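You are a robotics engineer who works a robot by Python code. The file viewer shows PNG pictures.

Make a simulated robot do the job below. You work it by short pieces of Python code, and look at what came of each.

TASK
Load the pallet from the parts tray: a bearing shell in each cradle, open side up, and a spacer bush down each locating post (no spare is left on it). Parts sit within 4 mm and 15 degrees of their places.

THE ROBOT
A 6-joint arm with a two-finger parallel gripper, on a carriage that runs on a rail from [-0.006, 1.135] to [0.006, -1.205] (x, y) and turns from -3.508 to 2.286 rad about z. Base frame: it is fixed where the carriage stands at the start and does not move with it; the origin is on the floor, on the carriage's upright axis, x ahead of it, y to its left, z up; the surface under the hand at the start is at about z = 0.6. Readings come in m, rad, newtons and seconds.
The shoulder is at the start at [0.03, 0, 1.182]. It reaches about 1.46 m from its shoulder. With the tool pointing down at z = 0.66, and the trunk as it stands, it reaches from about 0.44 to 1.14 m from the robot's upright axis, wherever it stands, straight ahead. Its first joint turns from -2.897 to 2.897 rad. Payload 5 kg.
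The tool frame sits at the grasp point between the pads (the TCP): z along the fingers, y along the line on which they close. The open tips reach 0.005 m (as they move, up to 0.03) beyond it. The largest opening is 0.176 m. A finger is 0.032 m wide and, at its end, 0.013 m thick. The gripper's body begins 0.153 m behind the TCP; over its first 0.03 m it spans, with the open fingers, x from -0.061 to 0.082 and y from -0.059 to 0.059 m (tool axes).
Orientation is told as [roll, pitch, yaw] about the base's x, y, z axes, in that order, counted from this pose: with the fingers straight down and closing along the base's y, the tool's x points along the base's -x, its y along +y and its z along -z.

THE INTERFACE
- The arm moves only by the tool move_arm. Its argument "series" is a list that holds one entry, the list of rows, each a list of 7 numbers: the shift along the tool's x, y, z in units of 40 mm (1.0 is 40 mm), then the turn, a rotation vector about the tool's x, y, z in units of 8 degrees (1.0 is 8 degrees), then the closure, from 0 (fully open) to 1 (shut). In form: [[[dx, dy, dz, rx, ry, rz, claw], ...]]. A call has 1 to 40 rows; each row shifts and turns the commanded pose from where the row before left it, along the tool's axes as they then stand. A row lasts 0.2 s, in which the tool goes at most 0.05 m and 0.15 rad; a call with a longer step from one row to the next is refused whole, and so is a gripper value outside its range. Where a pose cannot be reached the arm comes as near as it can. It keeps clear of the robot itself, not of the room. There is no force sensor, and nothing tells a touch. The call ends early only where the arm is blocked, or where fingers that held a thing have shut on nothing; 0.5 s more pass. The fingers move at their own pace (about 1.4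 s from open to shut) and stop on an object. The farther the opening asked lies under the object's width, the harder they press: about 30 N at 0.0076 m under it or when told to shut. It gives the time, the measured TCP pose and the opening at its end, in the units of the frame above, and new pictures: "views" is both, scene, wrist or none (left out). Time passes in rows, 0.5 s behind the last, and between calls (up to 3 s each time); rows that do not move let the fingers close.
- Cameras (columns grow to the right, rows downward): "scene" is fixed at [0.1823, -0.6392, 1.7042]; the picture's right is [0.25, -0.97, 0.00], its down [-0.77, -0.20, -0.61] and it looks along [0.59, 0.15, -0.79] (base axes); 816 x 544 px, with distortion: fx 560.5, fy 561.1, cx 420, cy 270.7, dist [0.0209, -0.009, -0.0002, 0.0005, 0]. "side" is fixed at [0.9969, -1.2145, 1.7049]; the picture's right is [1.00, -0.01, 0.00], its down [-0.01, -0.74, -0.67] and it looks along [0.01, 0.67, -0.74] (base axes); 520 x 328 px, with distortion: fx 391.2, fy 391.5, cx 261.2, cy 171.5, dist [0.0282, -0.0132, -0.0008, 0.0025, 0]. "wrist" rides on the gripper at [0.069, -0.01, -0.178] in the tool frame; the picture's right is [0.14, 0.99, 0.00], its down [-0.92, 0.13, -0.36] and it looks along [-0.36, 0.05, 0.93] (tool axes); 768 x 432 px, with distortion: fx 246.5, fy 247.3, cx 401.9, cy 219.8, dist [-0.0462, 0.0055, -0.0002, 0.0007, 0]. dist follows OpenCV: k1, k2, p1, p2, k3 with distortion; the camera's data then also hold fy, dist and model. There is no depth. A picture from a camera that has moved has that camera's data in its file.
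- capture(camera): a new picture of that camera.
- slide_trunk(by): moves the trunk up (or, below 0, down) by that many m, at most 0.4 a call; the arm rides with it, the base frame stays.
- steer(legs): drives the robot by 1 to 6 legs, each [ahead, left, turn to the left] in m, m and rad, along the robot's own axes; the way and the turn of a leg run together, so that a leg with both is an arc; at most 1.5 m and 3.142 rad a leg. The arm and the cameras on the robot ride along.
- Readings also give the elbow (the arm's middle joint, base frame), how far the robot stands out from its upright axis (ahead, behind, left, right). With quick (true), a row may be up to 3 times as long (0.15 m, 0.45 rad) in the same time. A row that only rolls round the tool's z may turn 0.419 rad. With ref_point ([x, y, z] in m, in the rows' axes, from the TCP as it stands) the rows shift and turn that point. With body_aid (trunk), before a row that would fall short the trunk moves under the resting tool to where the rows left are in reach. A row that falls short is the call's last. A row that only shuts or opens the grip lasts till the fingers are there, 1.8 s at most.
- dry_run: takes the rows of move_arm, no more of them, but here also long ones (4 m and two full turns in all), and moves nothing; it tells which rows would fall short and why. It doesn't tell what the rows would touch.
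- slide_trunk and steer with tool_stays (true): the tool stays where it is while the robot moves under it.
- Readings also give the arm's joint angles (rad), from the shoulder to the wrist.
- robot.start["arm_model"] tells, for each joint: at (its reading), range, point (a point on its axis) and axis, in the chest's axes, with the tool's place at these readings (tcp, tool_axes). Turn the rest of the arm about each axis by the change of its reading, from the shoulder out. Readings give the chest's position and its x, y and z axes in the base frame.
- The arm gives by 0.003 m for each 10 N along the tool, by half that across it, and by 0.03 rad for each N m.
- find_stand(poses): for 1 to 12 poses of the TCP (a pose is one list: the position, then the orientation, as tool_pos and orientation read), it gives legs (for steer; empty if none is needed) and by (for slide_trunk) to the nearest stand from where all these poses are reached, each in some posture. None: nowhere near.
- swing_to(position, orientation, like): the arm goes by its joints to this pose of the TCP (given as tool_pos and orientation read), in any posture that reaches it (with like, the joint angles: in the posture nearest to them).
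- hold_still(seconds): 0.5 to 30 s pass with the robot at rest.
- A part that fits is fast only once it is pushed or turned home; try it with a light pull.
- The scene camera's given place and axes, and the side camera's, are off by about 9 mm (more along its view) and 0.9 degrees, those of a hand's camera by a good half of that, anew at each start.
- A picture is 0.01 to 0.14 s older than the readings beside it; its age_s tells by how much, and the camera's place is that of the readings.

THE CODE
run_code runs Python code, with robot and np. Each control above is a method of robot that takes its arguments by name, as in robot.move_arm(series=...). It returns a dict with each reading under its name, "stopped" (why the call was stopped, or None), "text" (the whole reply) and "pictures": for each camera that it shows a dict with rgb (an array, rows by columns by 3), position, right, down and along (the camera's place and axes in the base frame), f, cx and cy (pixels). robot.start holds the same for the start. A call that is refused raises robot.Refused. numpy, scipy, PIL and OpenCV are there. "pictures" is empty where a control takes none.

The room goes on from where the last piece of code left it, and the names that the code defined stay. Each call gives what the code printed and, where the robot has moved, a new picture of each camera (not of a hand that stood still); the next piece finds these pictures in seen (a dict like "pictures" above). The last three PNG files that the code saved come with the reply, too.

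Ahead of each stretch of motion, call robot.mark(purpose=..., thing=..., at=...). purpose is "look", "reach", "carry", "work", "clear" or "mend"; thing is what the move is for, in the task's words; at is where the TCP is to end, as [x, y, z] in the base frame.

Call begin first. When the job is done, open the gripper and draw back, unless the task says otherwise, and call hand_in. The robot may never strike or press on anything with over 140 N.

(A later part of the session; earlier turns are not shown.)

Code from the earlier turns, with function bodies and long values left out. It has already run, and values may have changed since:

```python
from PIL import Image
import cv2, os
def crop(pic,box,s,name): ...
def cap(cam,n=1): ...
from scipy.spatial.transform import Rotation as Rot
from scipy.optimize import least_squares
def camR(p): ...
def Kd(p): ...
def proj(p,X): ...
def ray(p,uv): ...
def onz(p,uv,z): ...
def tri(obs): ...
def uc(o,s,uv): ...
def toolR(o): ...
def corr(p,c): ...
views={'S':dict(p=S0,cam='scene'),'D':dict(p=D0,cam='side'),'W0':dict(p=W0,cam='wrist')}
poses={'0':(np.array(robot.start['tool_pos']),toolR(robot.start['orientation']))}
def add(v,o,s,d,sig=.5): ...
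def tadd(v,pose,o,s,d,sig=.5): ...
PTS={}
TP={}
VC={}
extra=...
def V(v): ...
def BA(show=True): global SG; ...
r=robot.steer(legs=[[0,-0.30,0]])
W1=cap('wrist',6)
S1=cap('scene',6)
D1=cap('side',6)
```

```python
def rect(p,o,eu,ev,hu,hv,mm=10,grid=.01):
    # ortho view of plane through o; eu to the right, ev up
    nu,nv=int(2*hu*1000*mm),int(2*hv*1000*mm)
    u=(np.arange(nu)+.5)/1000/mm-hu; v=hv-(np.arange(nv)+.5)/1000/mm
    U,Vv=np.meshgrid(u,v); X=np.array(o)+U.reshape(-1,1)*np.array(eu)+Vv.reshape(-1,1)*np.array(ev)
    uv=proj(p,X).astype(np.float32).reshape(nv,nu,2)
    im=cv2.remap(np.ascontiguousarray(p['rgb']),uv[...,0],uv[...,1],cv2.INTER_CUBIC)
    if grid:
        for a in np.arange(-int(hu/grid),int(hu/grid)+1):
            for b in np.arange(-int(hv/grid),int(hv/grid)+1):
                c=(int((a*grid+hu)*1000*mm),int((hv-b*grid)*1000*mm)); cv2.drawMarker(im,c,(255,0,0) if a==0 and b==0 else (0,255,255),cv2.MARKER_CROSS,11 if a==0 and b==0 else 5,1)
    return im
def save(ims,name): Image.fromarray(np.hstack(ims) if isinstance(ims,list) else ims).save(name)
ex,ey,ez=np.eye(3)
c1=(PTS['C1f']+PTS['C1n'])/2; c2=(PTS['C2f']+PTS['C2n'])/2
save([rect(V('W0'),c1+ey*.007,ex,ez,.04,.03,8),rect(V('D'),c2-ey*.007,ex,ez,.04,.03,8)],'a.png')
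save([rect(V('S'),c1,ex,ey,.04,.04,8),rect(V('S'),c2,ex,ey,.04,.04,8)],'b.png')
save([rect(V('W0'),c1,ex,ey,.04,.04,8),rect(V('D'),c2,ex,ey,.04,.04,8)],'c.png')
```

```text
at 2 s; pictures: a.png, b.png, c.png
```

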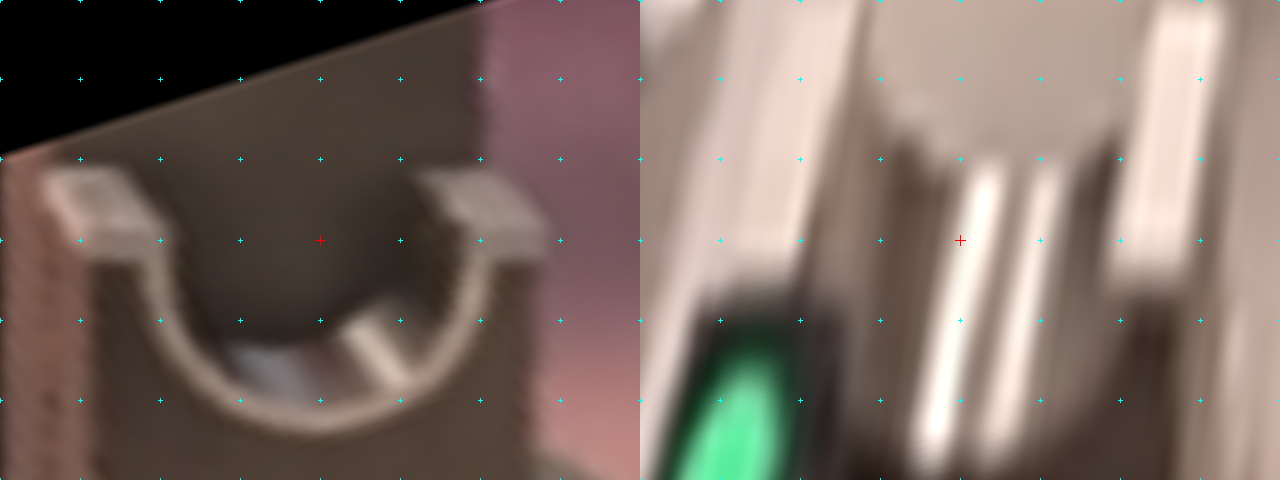

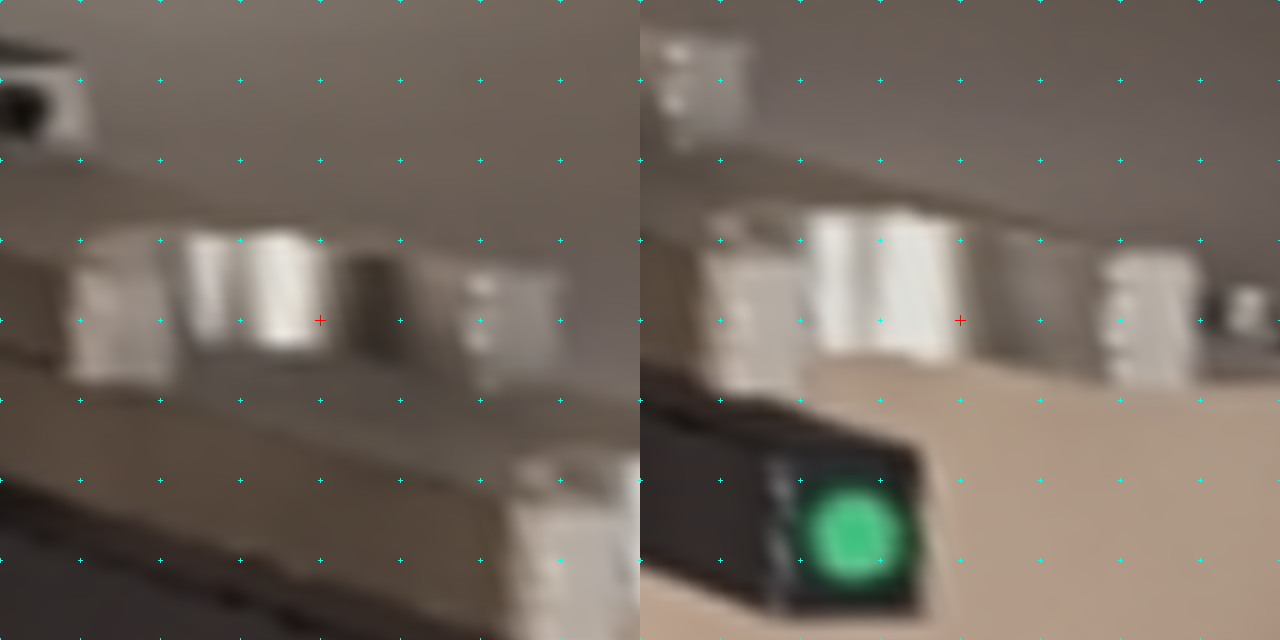

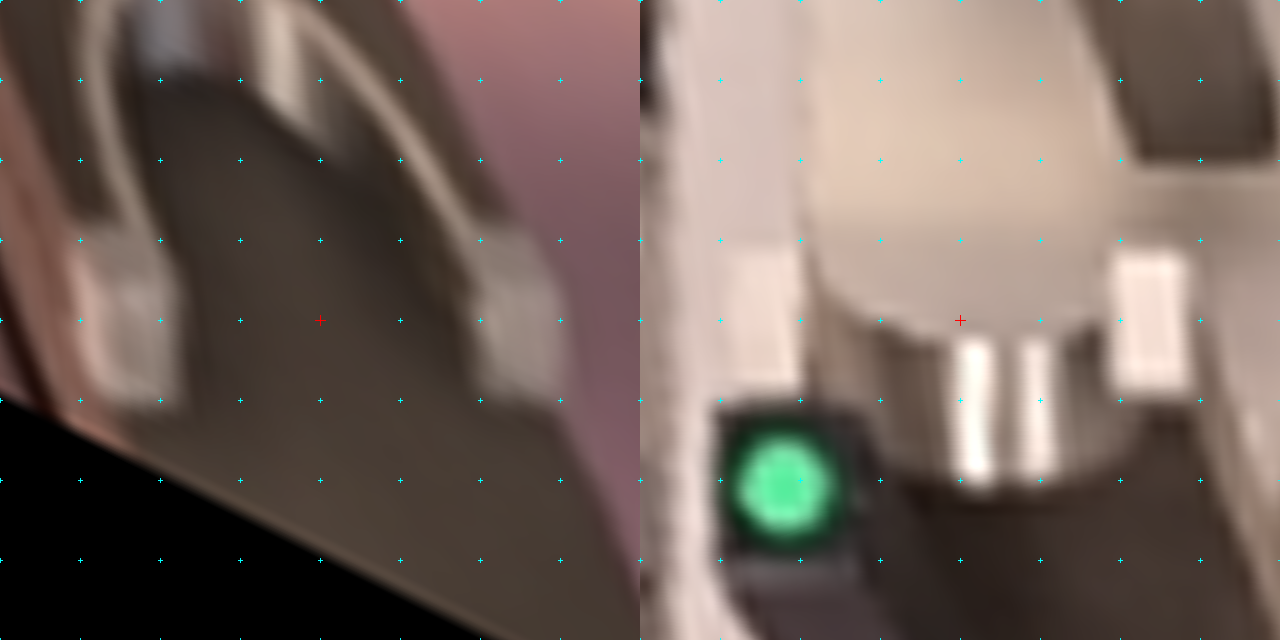

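```python
from scipy.spatial.transform import Slerp
CMD=dict(p=np.array([0.6231,-0.4672,1.0600]),R=toolR([0,0,0]),c=0.)
def RR(yaw,tilt=0): return toolR([0,0,np.radians(yaw)])@Rot.from_rotvec([0,np.radians(tilt),0]).as_matrix()
def clo(g): return float(np.clip(1-g/.176,0,1))
def plan(wps,R=None,c=None,v=.045,rs=(0,1),cs=(0,.6),rad=.06,acc=.012,vend=None):
    P=[CMD['p']]+[np.array(w,float) for w in wps]; pts=[P[0]]
    for i in range(1,len(P)-1):
        a,b=P[i-1]-P[i],P[i+1]-P[i]; la,lb=np.linalg.norm(a),np.linalg.norm(b); ri=rad[i-1] if hasattr(rad,'__len__') else rad
        A=P[i]+a/la*min(ri,la*.5); B=P[i]+b/lb*min(ri,lb*.5)
        pts+=[(1-t)**2*A+2*t*(1-t)*P[i]+t*t*B for t in np.linspace(0,1,25)]
    pts=np.array(pts+[P[-1]]); s=np.r_[0,np.cumsum(np.linalg.norm(np.diff(pts,axis=0),axis=1)+1e-12)]; L=s[-1]
    R=CMD['R'] if R is None else R; c=CMD['c'] if c is None else c
    rv=Rot.from_matrix(CMD['R'].T@R).as_rotvec(); ang=np.linalg.norm(rv)
    if ang>1e-3: v=min(v,.135*L*(rs[1]-rs[0])/ang)
    for n in range(1,200):
        k=np.arange(n); st=np.minimum(v,np.minimum((k+.5)*acc,(n-k-.5)*(vend or acc)))
        if st.sum()>=L: break
    f=np.cumsum(st)/st.sum(); out=[]
    for i,u in enumerate(f):
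        w=np.clip((u-rs[0])/(rs[1]-rs[0]),0,1); g=np.clip((u-cs[0])/(cs[1]-cs[0]),0,1)
        out.append((np.array([np.interp(u*L,s,pts[:,j]) for j in range(3)]),CMD['R']@Rot.from_rotvec(rv*w).as_matrix(),CMD['c']+(c-CMD['c'])*g))
    return out
def rows(tr):
    p,R=CMD['p'],CMD['R']; o=[]
    for q,Q,c in tr:
        o.append([float(x) for x in np.r_[R.T@(q-p)/.04,Rot.from_matrix(R.T@Q).as_rotvec()/np.radians(8),c]]); p,R=q,Q
    return o
LOG=[]
def run(tr):
    global r
    r=robot.move_arm(series=[rows(tr)])
    CMD.update(p=tr[-1][0],R=tr[-1][1],c=tr[-1][2])
    e=np.array(r['tool_pos'])-CMD['p']; eo=Rot.from_matrix(toolR(r['orientation'])@CMD['R'].T).as_rotvec()
    LOG.append((dict(CMD),r))
    print('stopped',r['stopped'],'t',r['clock'],'pos',r['tool_pos'],'err',e,'rot err',eo,'gap',r['finger_gap'],'q',r['joint angles'],'chest',r['chest position'])
    if r['stopped']: print(r['text']); raise RuntimeError('stopped')
    return r
def grip(c): return run([(CMD['p'],CMD['R'],c)])
def shell(i):
    a,b=PTS['H%df'%i],PTS['H%dn'%i]; d=a-b; return (a+b)/2,np.degrees(np.arctan2(d[1],d[0]))
h,a=shell(4); Rg=RR(a-90,-4); tgt=np.r_[h[:2],.618]-Rg@np.array([-.012,0,.024])+[0,0,.045]
tr=plan([tgt+[0,0,.14],tgt],Rg,clo(.047),rs=(0,.85),rad=.1)
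print(tgt,len(tr)); print(robot.dry_run(series=[rows(tr)])['text'])
robot.mark(purpose='reach',thing='bearing shell',at=tgt.tolist())
run(tr)
def snap(n,k=4):
    w=cap('wrist',k); s=cap('scene',k); d=cap('side',k)
    views['W'+n]=dict(p=w,cam='wrist'); poses[n]=(np.array(r['tool_pos']),toolR(r['orientation'])); SN[n]=dict(w=w,s=s,d=d,cmd=dict(CMD),r=r); return w,s,d
SN={}
w,s,d=snap('2')
crop(w,(0,0,768,432),2,'a.png'); crop(w,(300,130,500,330),6,'b.png')
```

```text
[ 0.5718 -0.5923  0.6861] 16
would fall short: row 15 (row 15: joint 6 at its end (1 is at the shoulder); short by 0.009 m and 0.017 rad; another posture of the arm reaches the last pose; with body_aid the robot looks for a place from which the rows are in reach)
stopped None t 7.0 pos [0.5735, -0.5924, 0.6922] err [ 0.0017 -0.0001  0.0061] rot err [ 0.0052  0.0231 -0.0017] gap 0.0475 q [0.463, 0.998, 0.0, 2.155, -2.079, 0.072, 3.028] chest [0.0019, -0.2993, 1.1812]
at 7 s; pictures: scene, wrist, side, a.png, b.png
```

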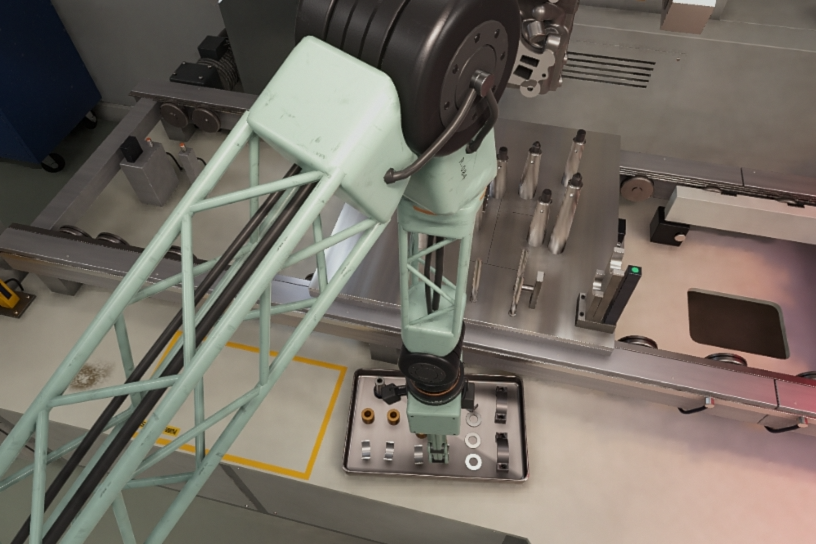

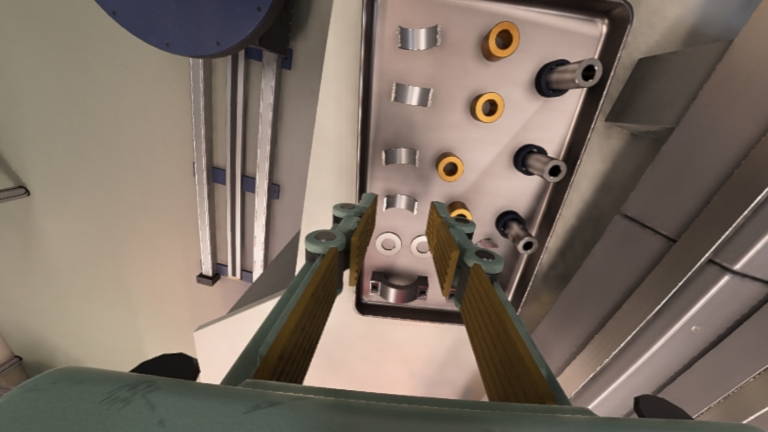

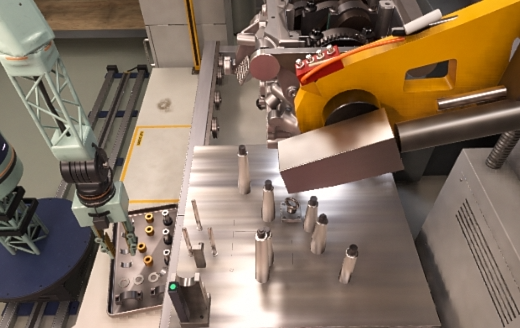

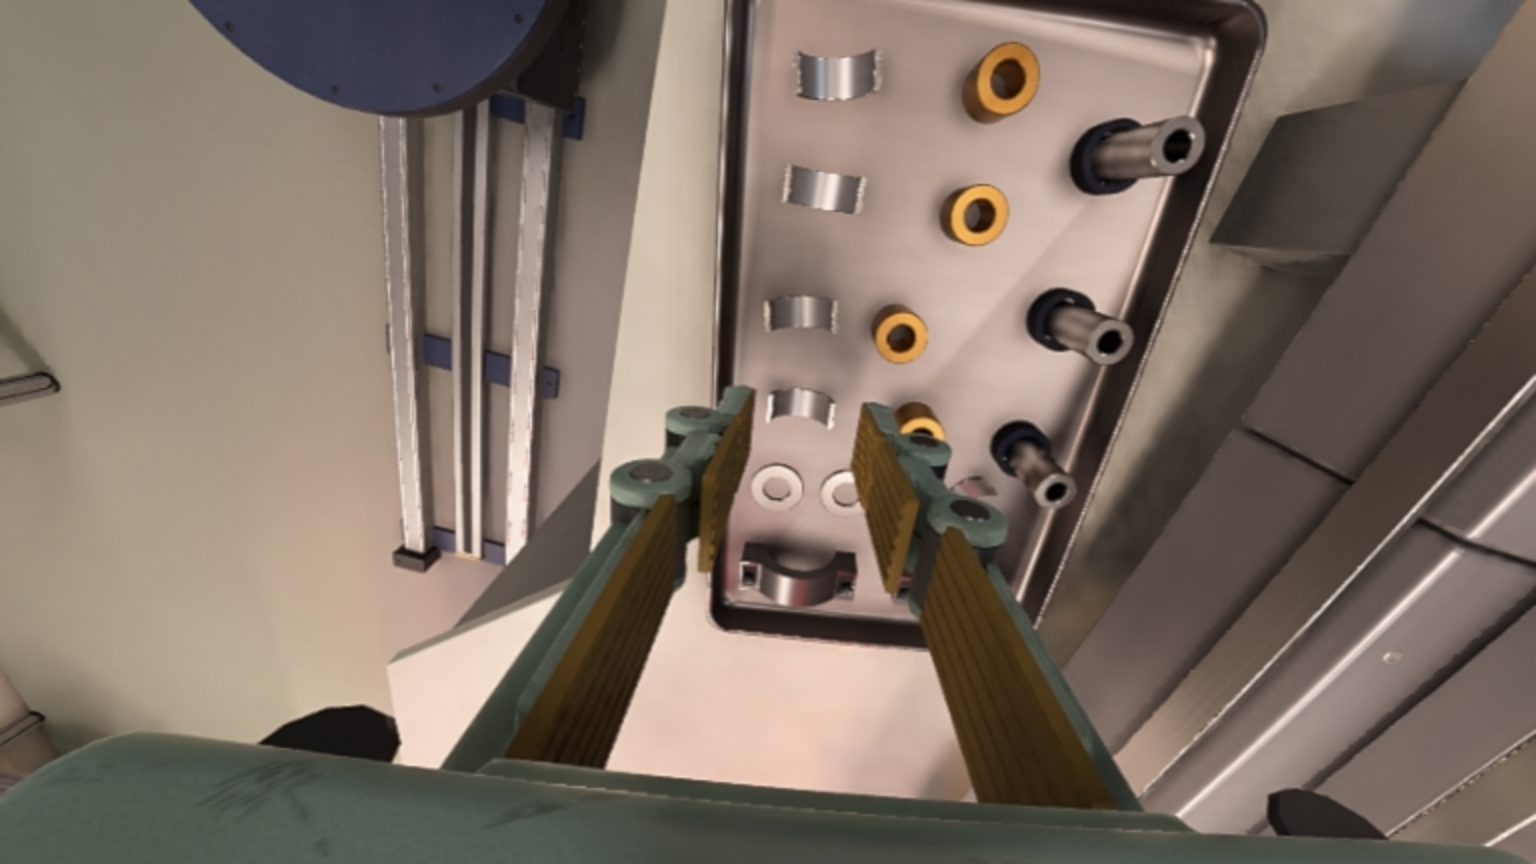

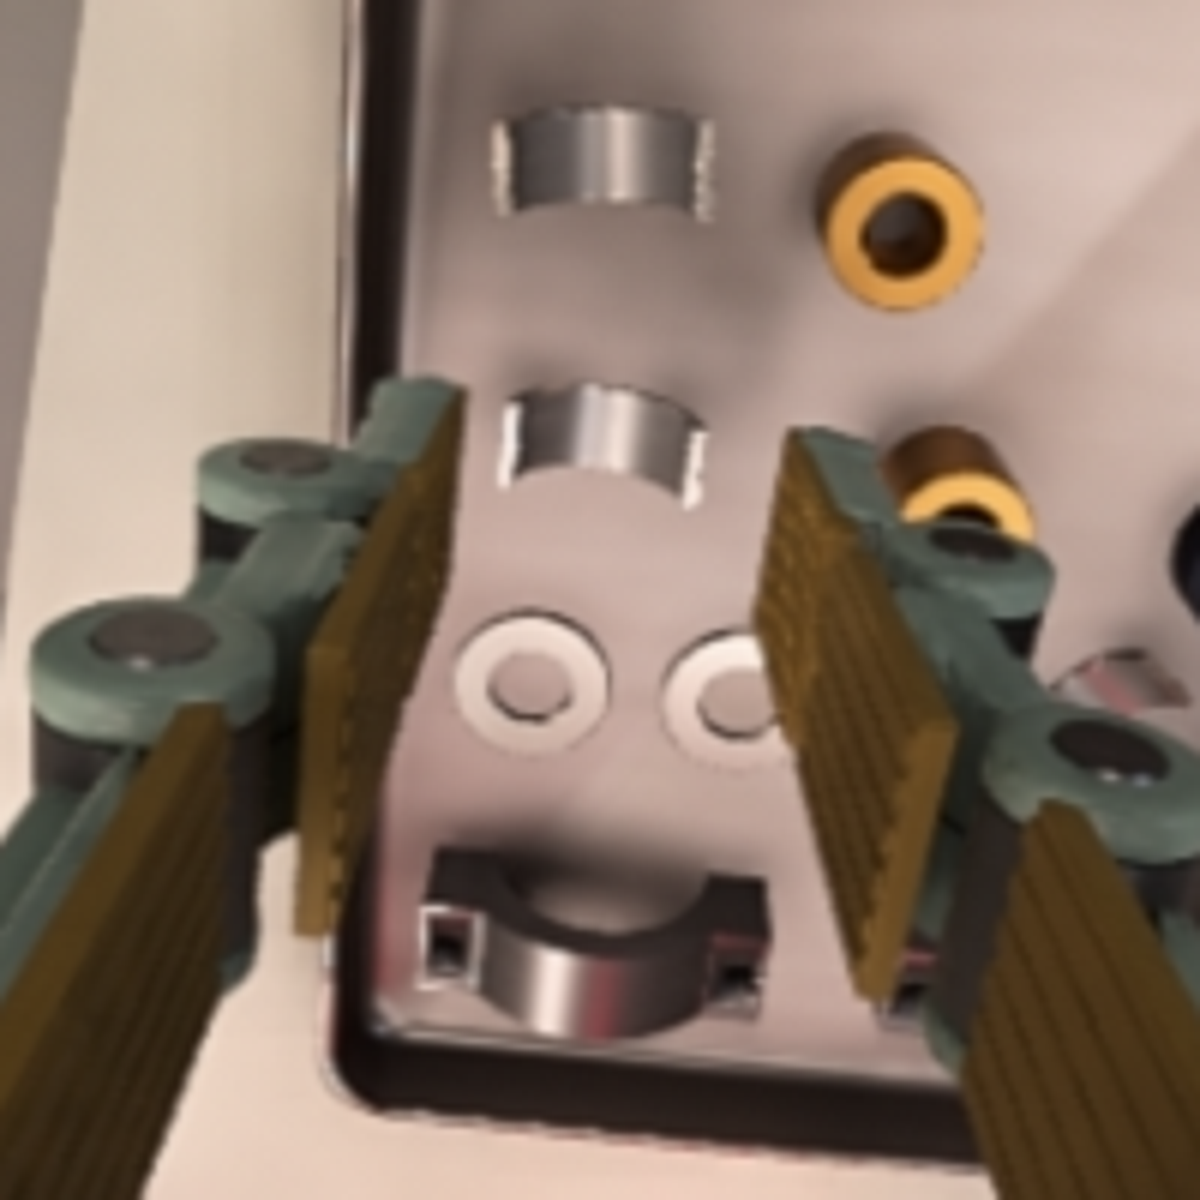

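```python
AM=robot.start['arm_model']
def FK(q,chest):
    R=np.eye(3); t=np.zeros(3)
    for i in range(7):
        ax=np.array(AM['axis'][i]); 
        if not ax.any(): continue
        Q=Rot.from_rotvec(ax/np.linalg.norm(ax)*(q[i]-AM['at'][i])).as_matrix(); pt=np.array(AM['point'][i])
        t=t+R@(pt-Q@pt); R=R@Q
    return np.array(chest)+R@np.array(AM['tcp'])+t, R@np.array(AM['tool_axes']).T
def IK(p,R,chest,q0=(.5,.8,0,2,0,.3,1)):
    def f(q):
        a,B=FK(q,chest); return np.r_[a-p,.3*Rot.from_matrix(B@R.T).as_rotvec(),1e-4*(q-np.array(q0))]
    s=least_squares(f,np.array(q0,float)); return s.x,np.abs(s.fun[:6]).max()
print(r['text']); print(FK(r['joint angles'],r['chest position']))
for cz in (1.181,1.04):
    ch=[0.0015,-.299,cz]; print(cz)
    for nm,p,R in [('now',tgt,Rg),('grip',tgt-[0,0,.045],Rg),('grip0',tgt-[0,0,.045],RR(-81)),('H2',[.553,-.49,.641],RR(-81)),('H3',[.557,-.545,.641],RR(-74)),('B2',[.624,-.488,.64],RR(0)),('C2',[.838,-.82,1.05],RR(-90))]:
        print(nm,*IK(np.array(p),R,ch))
add('W2',(0,0),2,dict(B1=(1008,77),B2=(979,214),S1=(1177,145),S2=(1109,342),S3=(1055,491)),.4)
add('W2',(300,130),6,dict(B3=(905,232),W3=(531,684),H3n=(502,167),H3f=(705,169),H4n=(509,445),H4f=(695,468)),.3)
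add('W2',(0,0),2,dict(H2n=(786,183),H2f=(861,195),H1n=(797,73),H1f=(877,70)),.6)
BA()
for k in PTS: print(k,PTS[k],SG[2][k])
for i in range(1,5): print(shell(i))
```

```text
clock: 7.0
tool_pos: [0.5735, -0.5924, 0.6922]
orientation: [-0.022, -0.061, -1.412]
finger_gap: 0.0475
joint angles: [0.463, 0.998, 0.0, 2.155, -2.079, 0.072, 3.028]
elbow: [0.5421, -0.5539, 1.4939]
out of reach, approached as far as the arm can: row 16 (row 16: joint 6 at its end (1 is at the shoulder); short by 0.007 m and 0.017 rad)
joints allow a turn about the tool's z of: [0.175, -6.283]
trunk travel left (down, up): [-0.149, 0.201]
robot x, y, heading: [0.0007, -0.302, -0.003]
stands out: [0.657, 0.247, 1.665, 1.136]
chest position: [0.0019, -0.2993, 1.1812]
chest axes: [[1.0, -0.0002, 0.0001], [0.0002, 1.0, 0.0], [-0.0001, 0.0, 1.0]]
(array([ 0.5753, -0.5939,  0.6923]), array([[-0.1587,  0.9873, -0.0068],
       [ 0.9852,  0.1579, -0.0668],
       [-0.0649, -0.0173, -0.9977]]))
1.181
now [ 0.4668  1.0071 -0.      2.1713  0.63   -0.0962  0.316 ] 5.591268613928114e-07
grip [ 0.4668  1.0828  0.      2.1416  0.4302 -0.136   0.5171] 2.1248477897560064e-07
grip0 [ 0.4975  1.0821 -0.      2.1124 -0.     -0.053   0.9162] 5.577945269194713e-08
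H2 [ 0.3512  1.0844 -0.      2.2373  0.     -0.1801  1.0625] 3.4076488399193536e-08
H3 [ 0.4379  1.0819 -0.      2.1857 -0.     -0.126   0.8536] 4.569290965261797e-08
B2 [ 0.3089  1.0845  0.      2.0963 -0.0001 -0.0392 -0.3088] 1.0481703593968753e-06
C2 [ 0.5736  0.8679 -0.      1.1973 -0.      1.0763  0.9972] 6.385864501462463e-08
1.04
now [ 0.4669  0.7679 -0.      2.2183 -0.46    0.1276  1.4005] 2.662177379785861e-07
grip [ 0.4669  0.844  -0.      2.2109 -0.8908  0.0727  1.8332] 9.221239220852585e-07
grip0 [ 0.4975  0.8472 -0.      2.1806 -0.      0.1137  0.9162] 2.494801702846486e-08
H2 [ 0.3512  0.8315  0.      2.3101  0.0309 -0.0001  1.0317] 4.062263519626462e-07
H3 [ 0.4379  0.8369 -0.      2.2564 -0.      0.0483  0.8536] 8.441417300359613e-08
B2 [ 0.3089  0.8516  0.      2.1646 -0.      0.1254 -0.3089] 3.489781077703082e-07
C2 [ 0.5736  0.7934 -0.      1.0443 -0.      1.3039  0.9972] 8.31214919074497e-08
cost 57.68719350353317 n 204
scene [ 0.0102 -0.0118  0.0002 -0.0058  0.0079  0.0096] [0.0014 0.0019 0.0018 0.0018 0.0017 0.0009]
side [ 0.0002 -0.0027  0.009  -0.0083 -0.0122  0.0029] [0.0022 0.0022 0.0028 0.0018 0.0019 0.0019]
wrist [ 0.0004 -0.0068 -0.004  -0.004  -0.0024  0.007 ] [0.0005 0.0009 0.0019 0.0019 0.0016 0.0012]
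big residuals [('S', 'tbo1', [0.1, -1.4]), ('D', 'St', [-0.9, 1.2]), ('W0', 'St', [0.9, 1.2]), ('W0', 'PC', [-2.1, 1.8]), ('W0', 'tbo1', [-0.0, -1.1])]
B1 [ 0.6126 -0.4354  0.6251] [0.0007 0.0006 0.0022]
B2 [ 0.6228 -0.4867  0.6251] [0.0007 0.0007 0.0022]
B3 [ 0.6094 -0.549   0.6251] [0.0007 0.0007 0.0022]
B4 [ 0.6392 -0.5973  0.6251] [0.0008 0.0008 0.0022]
C1f [ 0.8617 -0.8183  0.9019] [0.0011 0.0012 0.0022]
C1n [ 0.8131 -0.8188  0.902 ] [0.001  0.0011 0.0022]
C2f [ 0.8617 -0.8334  0.9694] [0.001  0.001  0.0021]
C2n [ 0.8131 -0.8334  0.9694] [0.0009 0.001  0.0021]
G [ 0.8174 -0.8578  0.9779] [0.0009 0.001  0.0021]
P1 [ 0.8216 -0.6026  0.9228] [0.0015 0.0012 0.0026]
P2 [ 0.8065 -0.6819  0.9147] [0.0016 0.0016 0.0031]
P3 [ 0.8686 -0.6808  0.9157] [0.0016 0.0016 0.0031]
PC [ 0.7732 -0.278   0.7943] [0.0015 0.0014 0.003 ]
Q1 [ 0.9433 -0.4669  0.9743] [0.0018 0.0012 0.0026]
Q2 [ 1.0114 -0.5653  0.946 ] [0.0019 0.0015 0.003 ]
Q3 [ 1.124  -0.6017  0.9232] [0.0022 0.0016 0.0031]
Q4 [ 1.195  -0.7536  0.9423] [0.0022 0.0016 0.0031]
S1 [ 0.6747 -0.4448  0.6565] [0.0007 0.0007 0.0022]
S2 [ 0.6884 -0.5187  0.6565] [0.0007 0.0007 0.0022]
S3 [ 0.7022 -0.5919  0.6564] [0.0008 0.0008 0.0022]
St [0.5564 0.1895 0.5981] [0.0013 0.0016 0.0026]
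TC [0.4581 0.4781 0.604 ] [0.0017 0.0064 0.0058]
W1 [ 0.6614 -0.6466  0.6036] [0.0008 0.0009 0.0022]
W2 [ 0.617  -0.6531  0.6036] [0.0008 0.0009 0.0022]
W3 [ 0.5748 -0.6623  0.6035] [0.0008 0.0009 0.0022]
Y1 [ 0.4679 -0.357   0.5981] [0.0009 0.0008 0.0026]
Y2 [0.4652 0.0508 0.5981] [0.0011 0.0012 0.0026]
Y3 [0.7135 0.0534 0.5981] [0.0014 0.0014 0.0026]
Y4 [ 0.7163 -0.3552  0.5981] [0.0012 0.001  0.0026]
blk [ 0.8382 -0.7163  0.8886] [0.0009 0.0009 0.0021]
H1f [ 0.5608 -0.4466  0.617 ] [0.0008 0.0007 0.0027]
H1n [ 0.5286 -0.4569  0.6155] [0.0008 0.0007 0.0026]
H2f [ 0.5699 -0.4942  0.6172] [0.0008 0.0007 0.0028]
H2n [ 0.5358 -0.4991  0.6167] [0.0008 0.0007 0.0028]
H3f [ 0.5756 -0.55    0.6177] [0.0007 0.0008 0.0029]
H3n [ 0.543  -0.5597  0.6166] [0.0007 0.0008 0.0028]
H4f [ 0.5903 -0.6017  0.617 ] [0.0008 0.001  0.0028]
H4n [ 0.5568 -0.6073  0.6167] [0.0007 0.001  0.0027]
(array([ 0.5447, -0.4518,  0.6162]), np.float64(17.57646983057529))
(array([ 0.5528, -0.4966,  0.6169]), np.float64(8.26284842177768))
(array([ 0.5593, -0.5549,  0.6171]), np.float64(16.463882040002783))
(array([ 0.5736, -0.6045,  0.6168]), np.float64(9.579866965643317))
at 7 s; pictures: none, as the robot has not moved
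```

```python
robot.mark(purpose='reach',thing='bearing shell',at=r['tool_pos'])
r=robot.slide_trunk(by=-0.145,tool_stays=True); print(r['text'])
print(FK(r['joint angles'],r['chest position']))
w,s,d=snap('3'); print(w['position'],SN['2']['w']['position'])
crop(w,(300,130,500,330),6,'a.png'); crop(d,(50,150,180,290),8,'b.png'); crop(s,(370,340,500,490),7,'c.png')
```

```text
clock: 12.2
tool_pos: [0.5736, -0.5925, 0.6925]
orientation: [-0.017, -0.062, -1.413]
finger_gap: 0.0475
joint angles: [0.463, 0.759, 0.0, 2.201, -0.37, 0.171, 1.312]
elbow: [0.46, -0.5145, 1.4793]
trunk travel left (down, up): [-0.004, 0.346]
robot x, y, heading: [0.0007, -0.302, -0.003]
stands out: [0.639, 0.247, 1.665, 1.136]
chest position: [0.0017, -0.2993, 1.0373]
chest axes: [[1.0, -0.0002, 0.0001], [0.0002, 1.0, 0.0], [-0.0001, 0.0, 1.0]]
(array([ 0.574 , -0.5928,  0.6908]), array([[-0.1598,  0.9871, -0.0079],
       [ 0.9852,  0.1589, -0.0649],
       [-0.0628, -0.0181, -0.9979]]))
[ 0.5555 -0.5142  0.8665] [ 0.5557 -0.5142  0.8662]
at 12 s; pictures: scene, wrist, side, a.png, b.png, c.png
```

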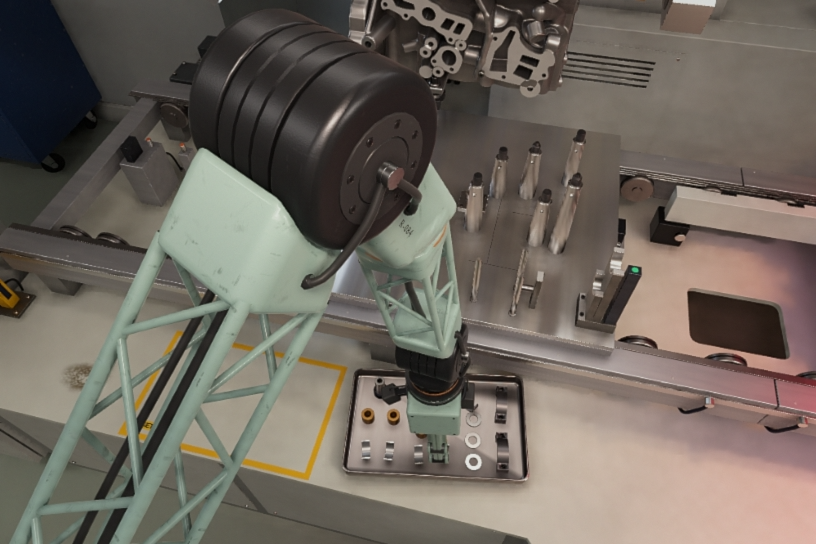

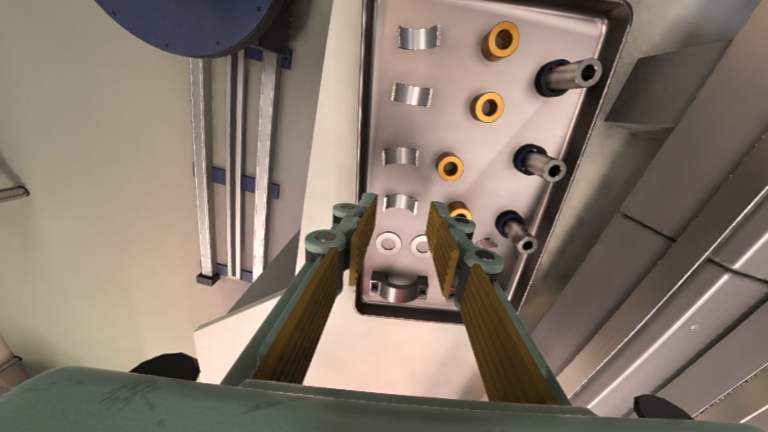

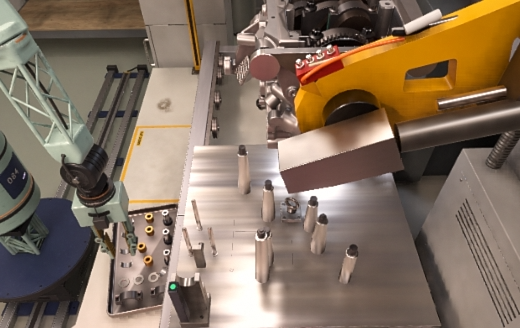

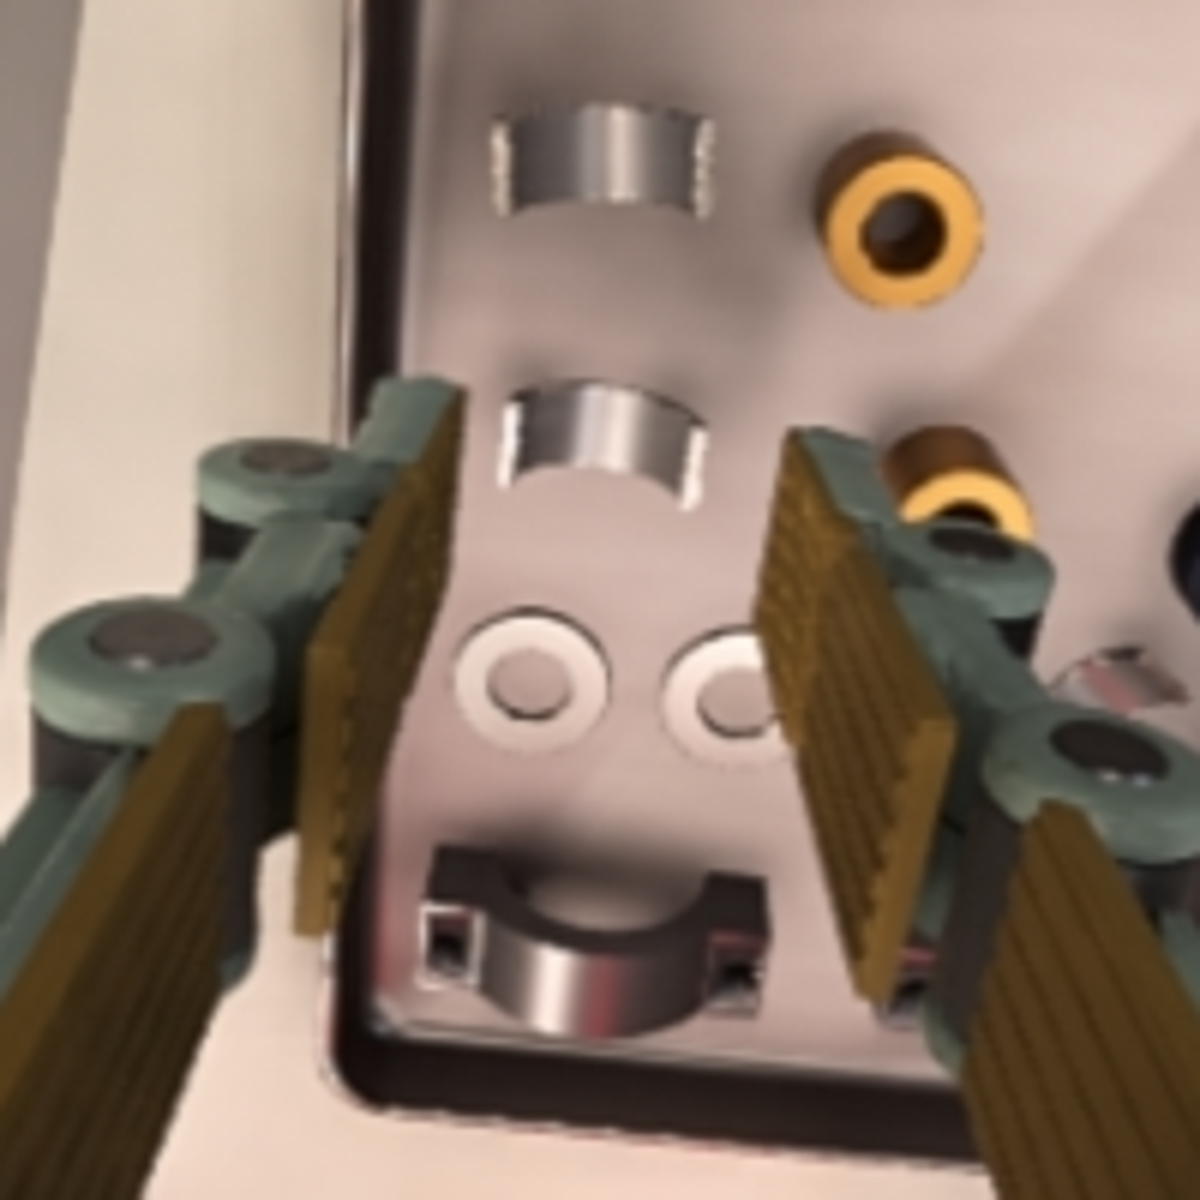

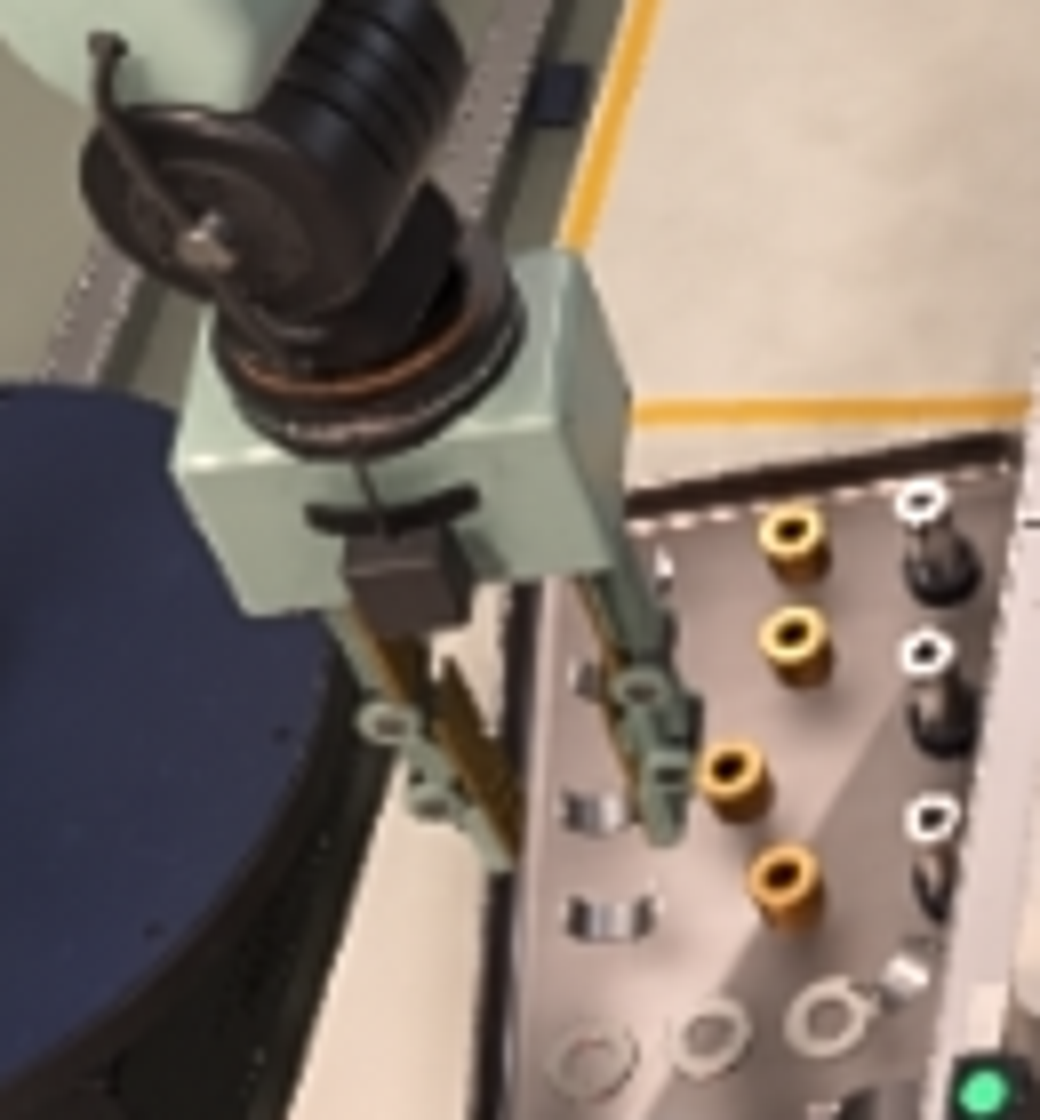

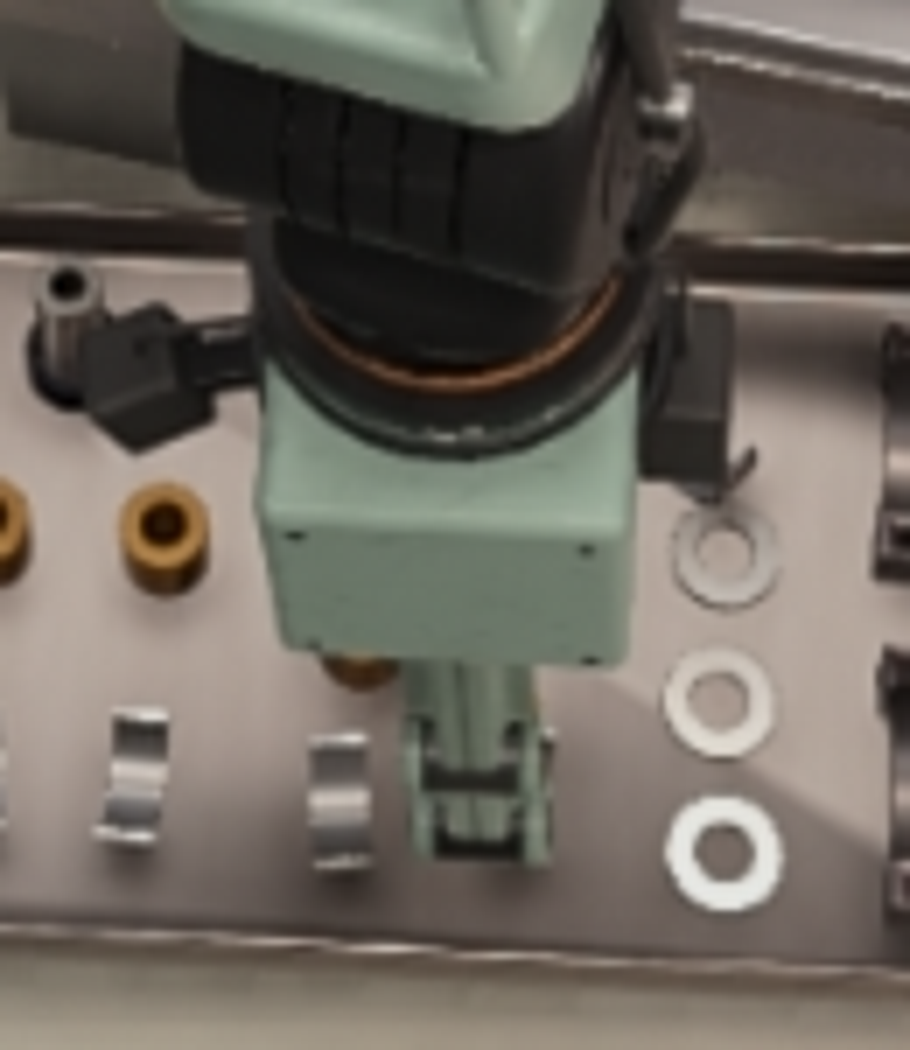

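```python
add('W3',(300,130),6,dict(B3=(904,230),W3=(530,682),H3n=(501,166),H3f=(704,168),H4n=(508,444),H4f=(694,467)),.3)
tadd('W3','3',(300,130),6,{('ta4',-1):(468,387),('ta4',1):(785,430),('tb4',1):(753,612),('j24',-1):(285,460),('j24',1):(972,545),('j14',-1):(155,637),('j14',1):(1110,752)},.4)
tadd('D','3',(50,150),8,{('k14',-1):(388,724),('k24',-1):(433,805),('k14',1):(641,691),('k24',1):(669,773)},.3)
tadd('D','3',(50,150),8,{('tb4',-1):(515,869)},.7)
M=np.array([-1,1,1])
extra.append(lambda X,T:np.r_[(T['k14']*M-T['j14'])/.0002,(T['k24']*M-T['j24'])/.0002,(T['tb4']*M-T['ta4'])/.0003,(T['ta4'][1]-.02375)/.0004,
   ((T['j24']-T['ta4'])-(T['j2o']-T['tao']))/.0004,((T['j14']-T['j24'])-(T['j1o']-T['j2o']))/.0003,(T['j14'][0]-T['j1o'][0])/.0002,(T['j14'][0]-T['j24'][0])/.0002])
TP.update(ta4=np.array([.016,.024,.029]),tb4=np.array([-.016,.024,.029]),j24=np.array([.018,.041,-.016]),j14=np.array([.018,.042,-.066]),k24=np.array([-.018,.041,-.016]),k14=np.array([-.018,.042,-.066]))
BA(); 
for k in TP: print(k,TP[k],SG[3][k])
for k in ['B1','B3','W3','Y1','C1n','C2n']: print(k,PTS[k],SG[2][k])
for i in range(1,5): print(shell(i))
print(VC)
ims=[]
for i in (2,3,4):
    h,a=shell(i); u=np.array([np.cos(np.radians(a)),np.sin(np.radians(a)),0]); ims.append(rect(V('W3'),h,u,np.cross(ez,u),.025,.02,10))
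save(ims,'a.png')
save([rect(V('W3'),PTS[b],ex,ey,.02,.02,12,.005) for b in('B1','B2','B3')],'b.png')
```

```text
cost 63.53699892924569 n 240
scene [ 0.0109 -0.0136  0.0001 -0.0078  0.0072  0.01  ] [0.0011 0.0016 0.0016 0.0013 0.0012 0.0008]
side [ 0.0015 -0.0017  0.0099 -0.0077 -0.0136  0.0037] [0.002  0.0021 0.0023 0.0016 0.0017 0.0016]
wrist [-0.0002 -0.0062 -0.0041 -0.0022 -0.0017  0.007 ] [0.0004 0.0008 0.0018 0.0014 0.0013 0.0011]
big residuals [('S', 'tbo1', [0.1, -1.3]), ('D', 'St', [-0.9, 1.1]), ('W0', 'St', [0.9, 1.2]), ('W0', 'PC', [-2.1, 1.8]), ('W0', 'tao1', [-1.0, -0.2]), ('W0', 'tbo1', [0.0, -1.2])]
j1o [ 0.017   0.107  -0.0893] [0.0004 0.0003 0.0019]
j2o [ 0.0172  0.1059 -0.0394] [0.0004 0.0003 0.0019]
tao [0.0154 0.0886 0.0058] [0.0003 0.0004 0.0018]
tbo [-0.0157  0.0885  0.0058] [0.0004 0.0004 0.0019]
ta4 [0.0151 0.0238 0.0309] [0.0003 0.0002 0.002 ]
tb4 [-0.0151  0.0239  0.031 ] [0.0003 0.0003 0.0021]
j24 [ 0.0169  0.0414 -0.0145] [0.0004 0.0003 0.0022]
j14 [ 0.0169  0.0425 -0.0643] [0.0004 0.0003 0.0021]
k24 [-0.0169  0.0414 -0.0145] [0.0004 0.0003 0.0022]
k14 [-0.0169  0.0426 -0.0643] [0.0005 0.0003 0.0021]
B1 [ 0.6119 -0.4353  0.6251] [0.0004 0.0004 0.0021]
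B3 [ 0.6087 -0.5489  0.625 ] [0.0003 0.0004 0.0021]
W3 [ 0.574  -0.6623  0.6035] [0.0003 0.0005 0.0021]
Y1 [ 0.4671 -0.357   0.5984] [0.0007 0.0007 0.0025]
C1n [ 0.8131 -0.819   0.9015] [0.0009 0.0009 0.0021]
C2n [ 0.8132 -0.8335  0.969 ] [0.0008 0.0007 0.002 ]
(array([ 0.5439, -0.4517,  0.6165]), np.float64(17.61133226310661))
(array([ 0.5521, -0.4966,  0.6171]), np.float64(8.278189566230155))
(array([ 0.5585, -0.5549,  0.6174]), np.float64(16.44593361877415))
(array([ 0.5728, -0.6046,  0.617 ]), np.float64(9.561911716774993))
{'W0': array([ 0.    , -0.0003, -0.0003,  0.0003, -0.0011, -0.    ]), 'W1': array([ 0.0004, -0.0002,  0.    ,  0.0006,  0.0008,  0.0007]), 'W2': array([-0.0001,  0.0002,  0.0002, -0.0006, -0.0001, -0.0004]), 'W3': array([-0.0003,  0.0003,  0.0001, -0.0005,  0.0004,  0.0001])}
at 12 s; pictures: a.png, b.png
```

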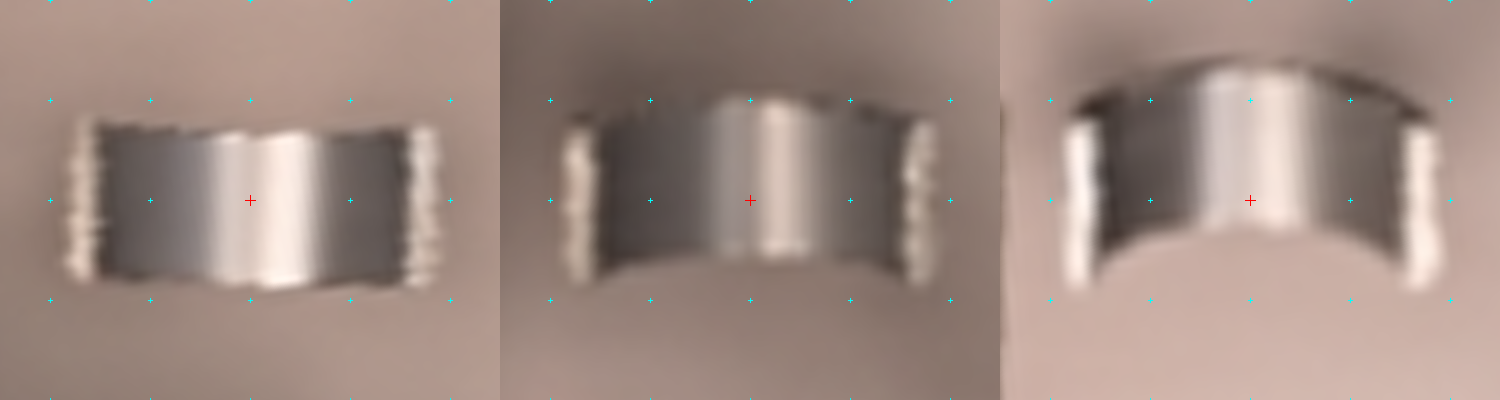

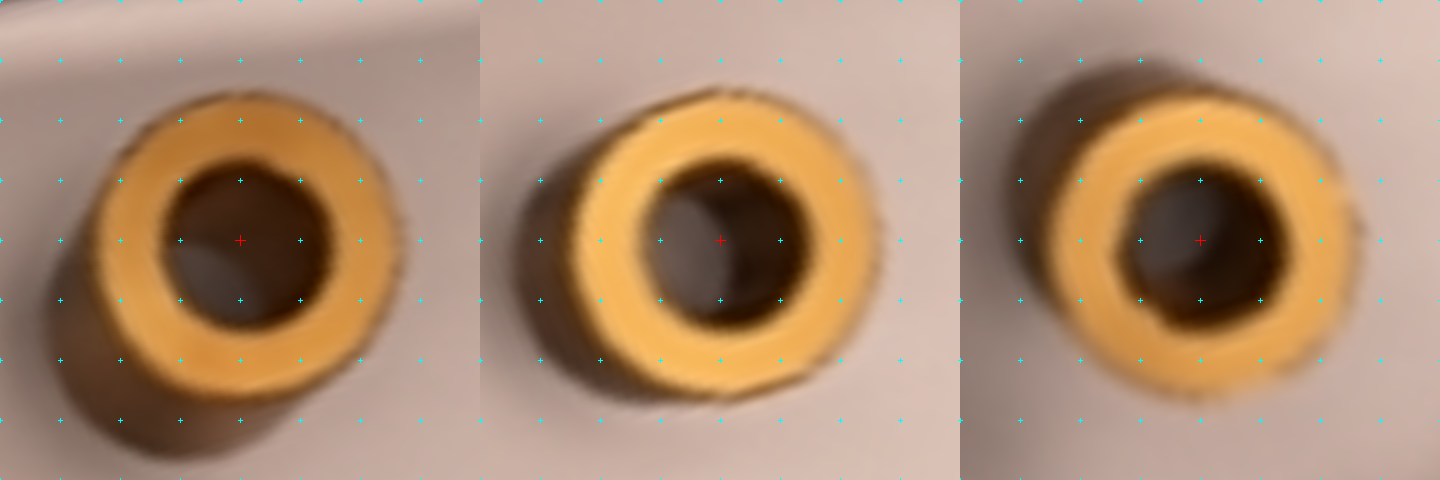

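```python
_run=run
def run(tr):
    if len(tr)>1:
        t=robot.dry_run(series=[rows(tr)])['text']
        if 'would fall short:' in t and 'none' not in t.lower(): print(t); raise RuntimeError('dry run')
    return _run(tr)
CMD.update(p=np.array([0.5735,-0.5925,0.6924]),R=toolR([-0.019,-0.062,-1.412]))
h,a=shell(4); Rg=RR(a-90); tgt=np.r_[h[:2],.618]-Rg@np.array([-.012,0,.026])
tr=plan([tgt+[0,0,.02],tgt],Rg,rs=(0,.6),rad=.015,acc=.006,vend=.003)
print(tgt,len(tr),robot.dry_run(series=[rows(tr)])['text'])
robot.mark(purpose='reach',thing='bearing shell',at=tgt.tolist())
run(tr)
w,s,d=snap('4')
crop(w,(330,160,480,280),8,'a.png'); crop(d,(80,200,170,300),10,'b.png'); crop(w,(360,0,700,320),4,'c.png')
```

```text
[ 0.5708 -0.5927  0.644 ] 7 every row is in reach
stopped None t 13.9 pos [0.5719, -0.5938, 0.6445] err [ 0.0011 -0.0011  0.0005] rot err [-0.0021  0.0007 -0.0001] gap 0.0475 q [0.497, 0.841, 0.0, 2.182, -0.014, 0.119, 0.92] chest [0.0018, -0.2994, 1.0373]
at 14 s; pictures: scene, wrist, side, a.png, b.png, c.png
```

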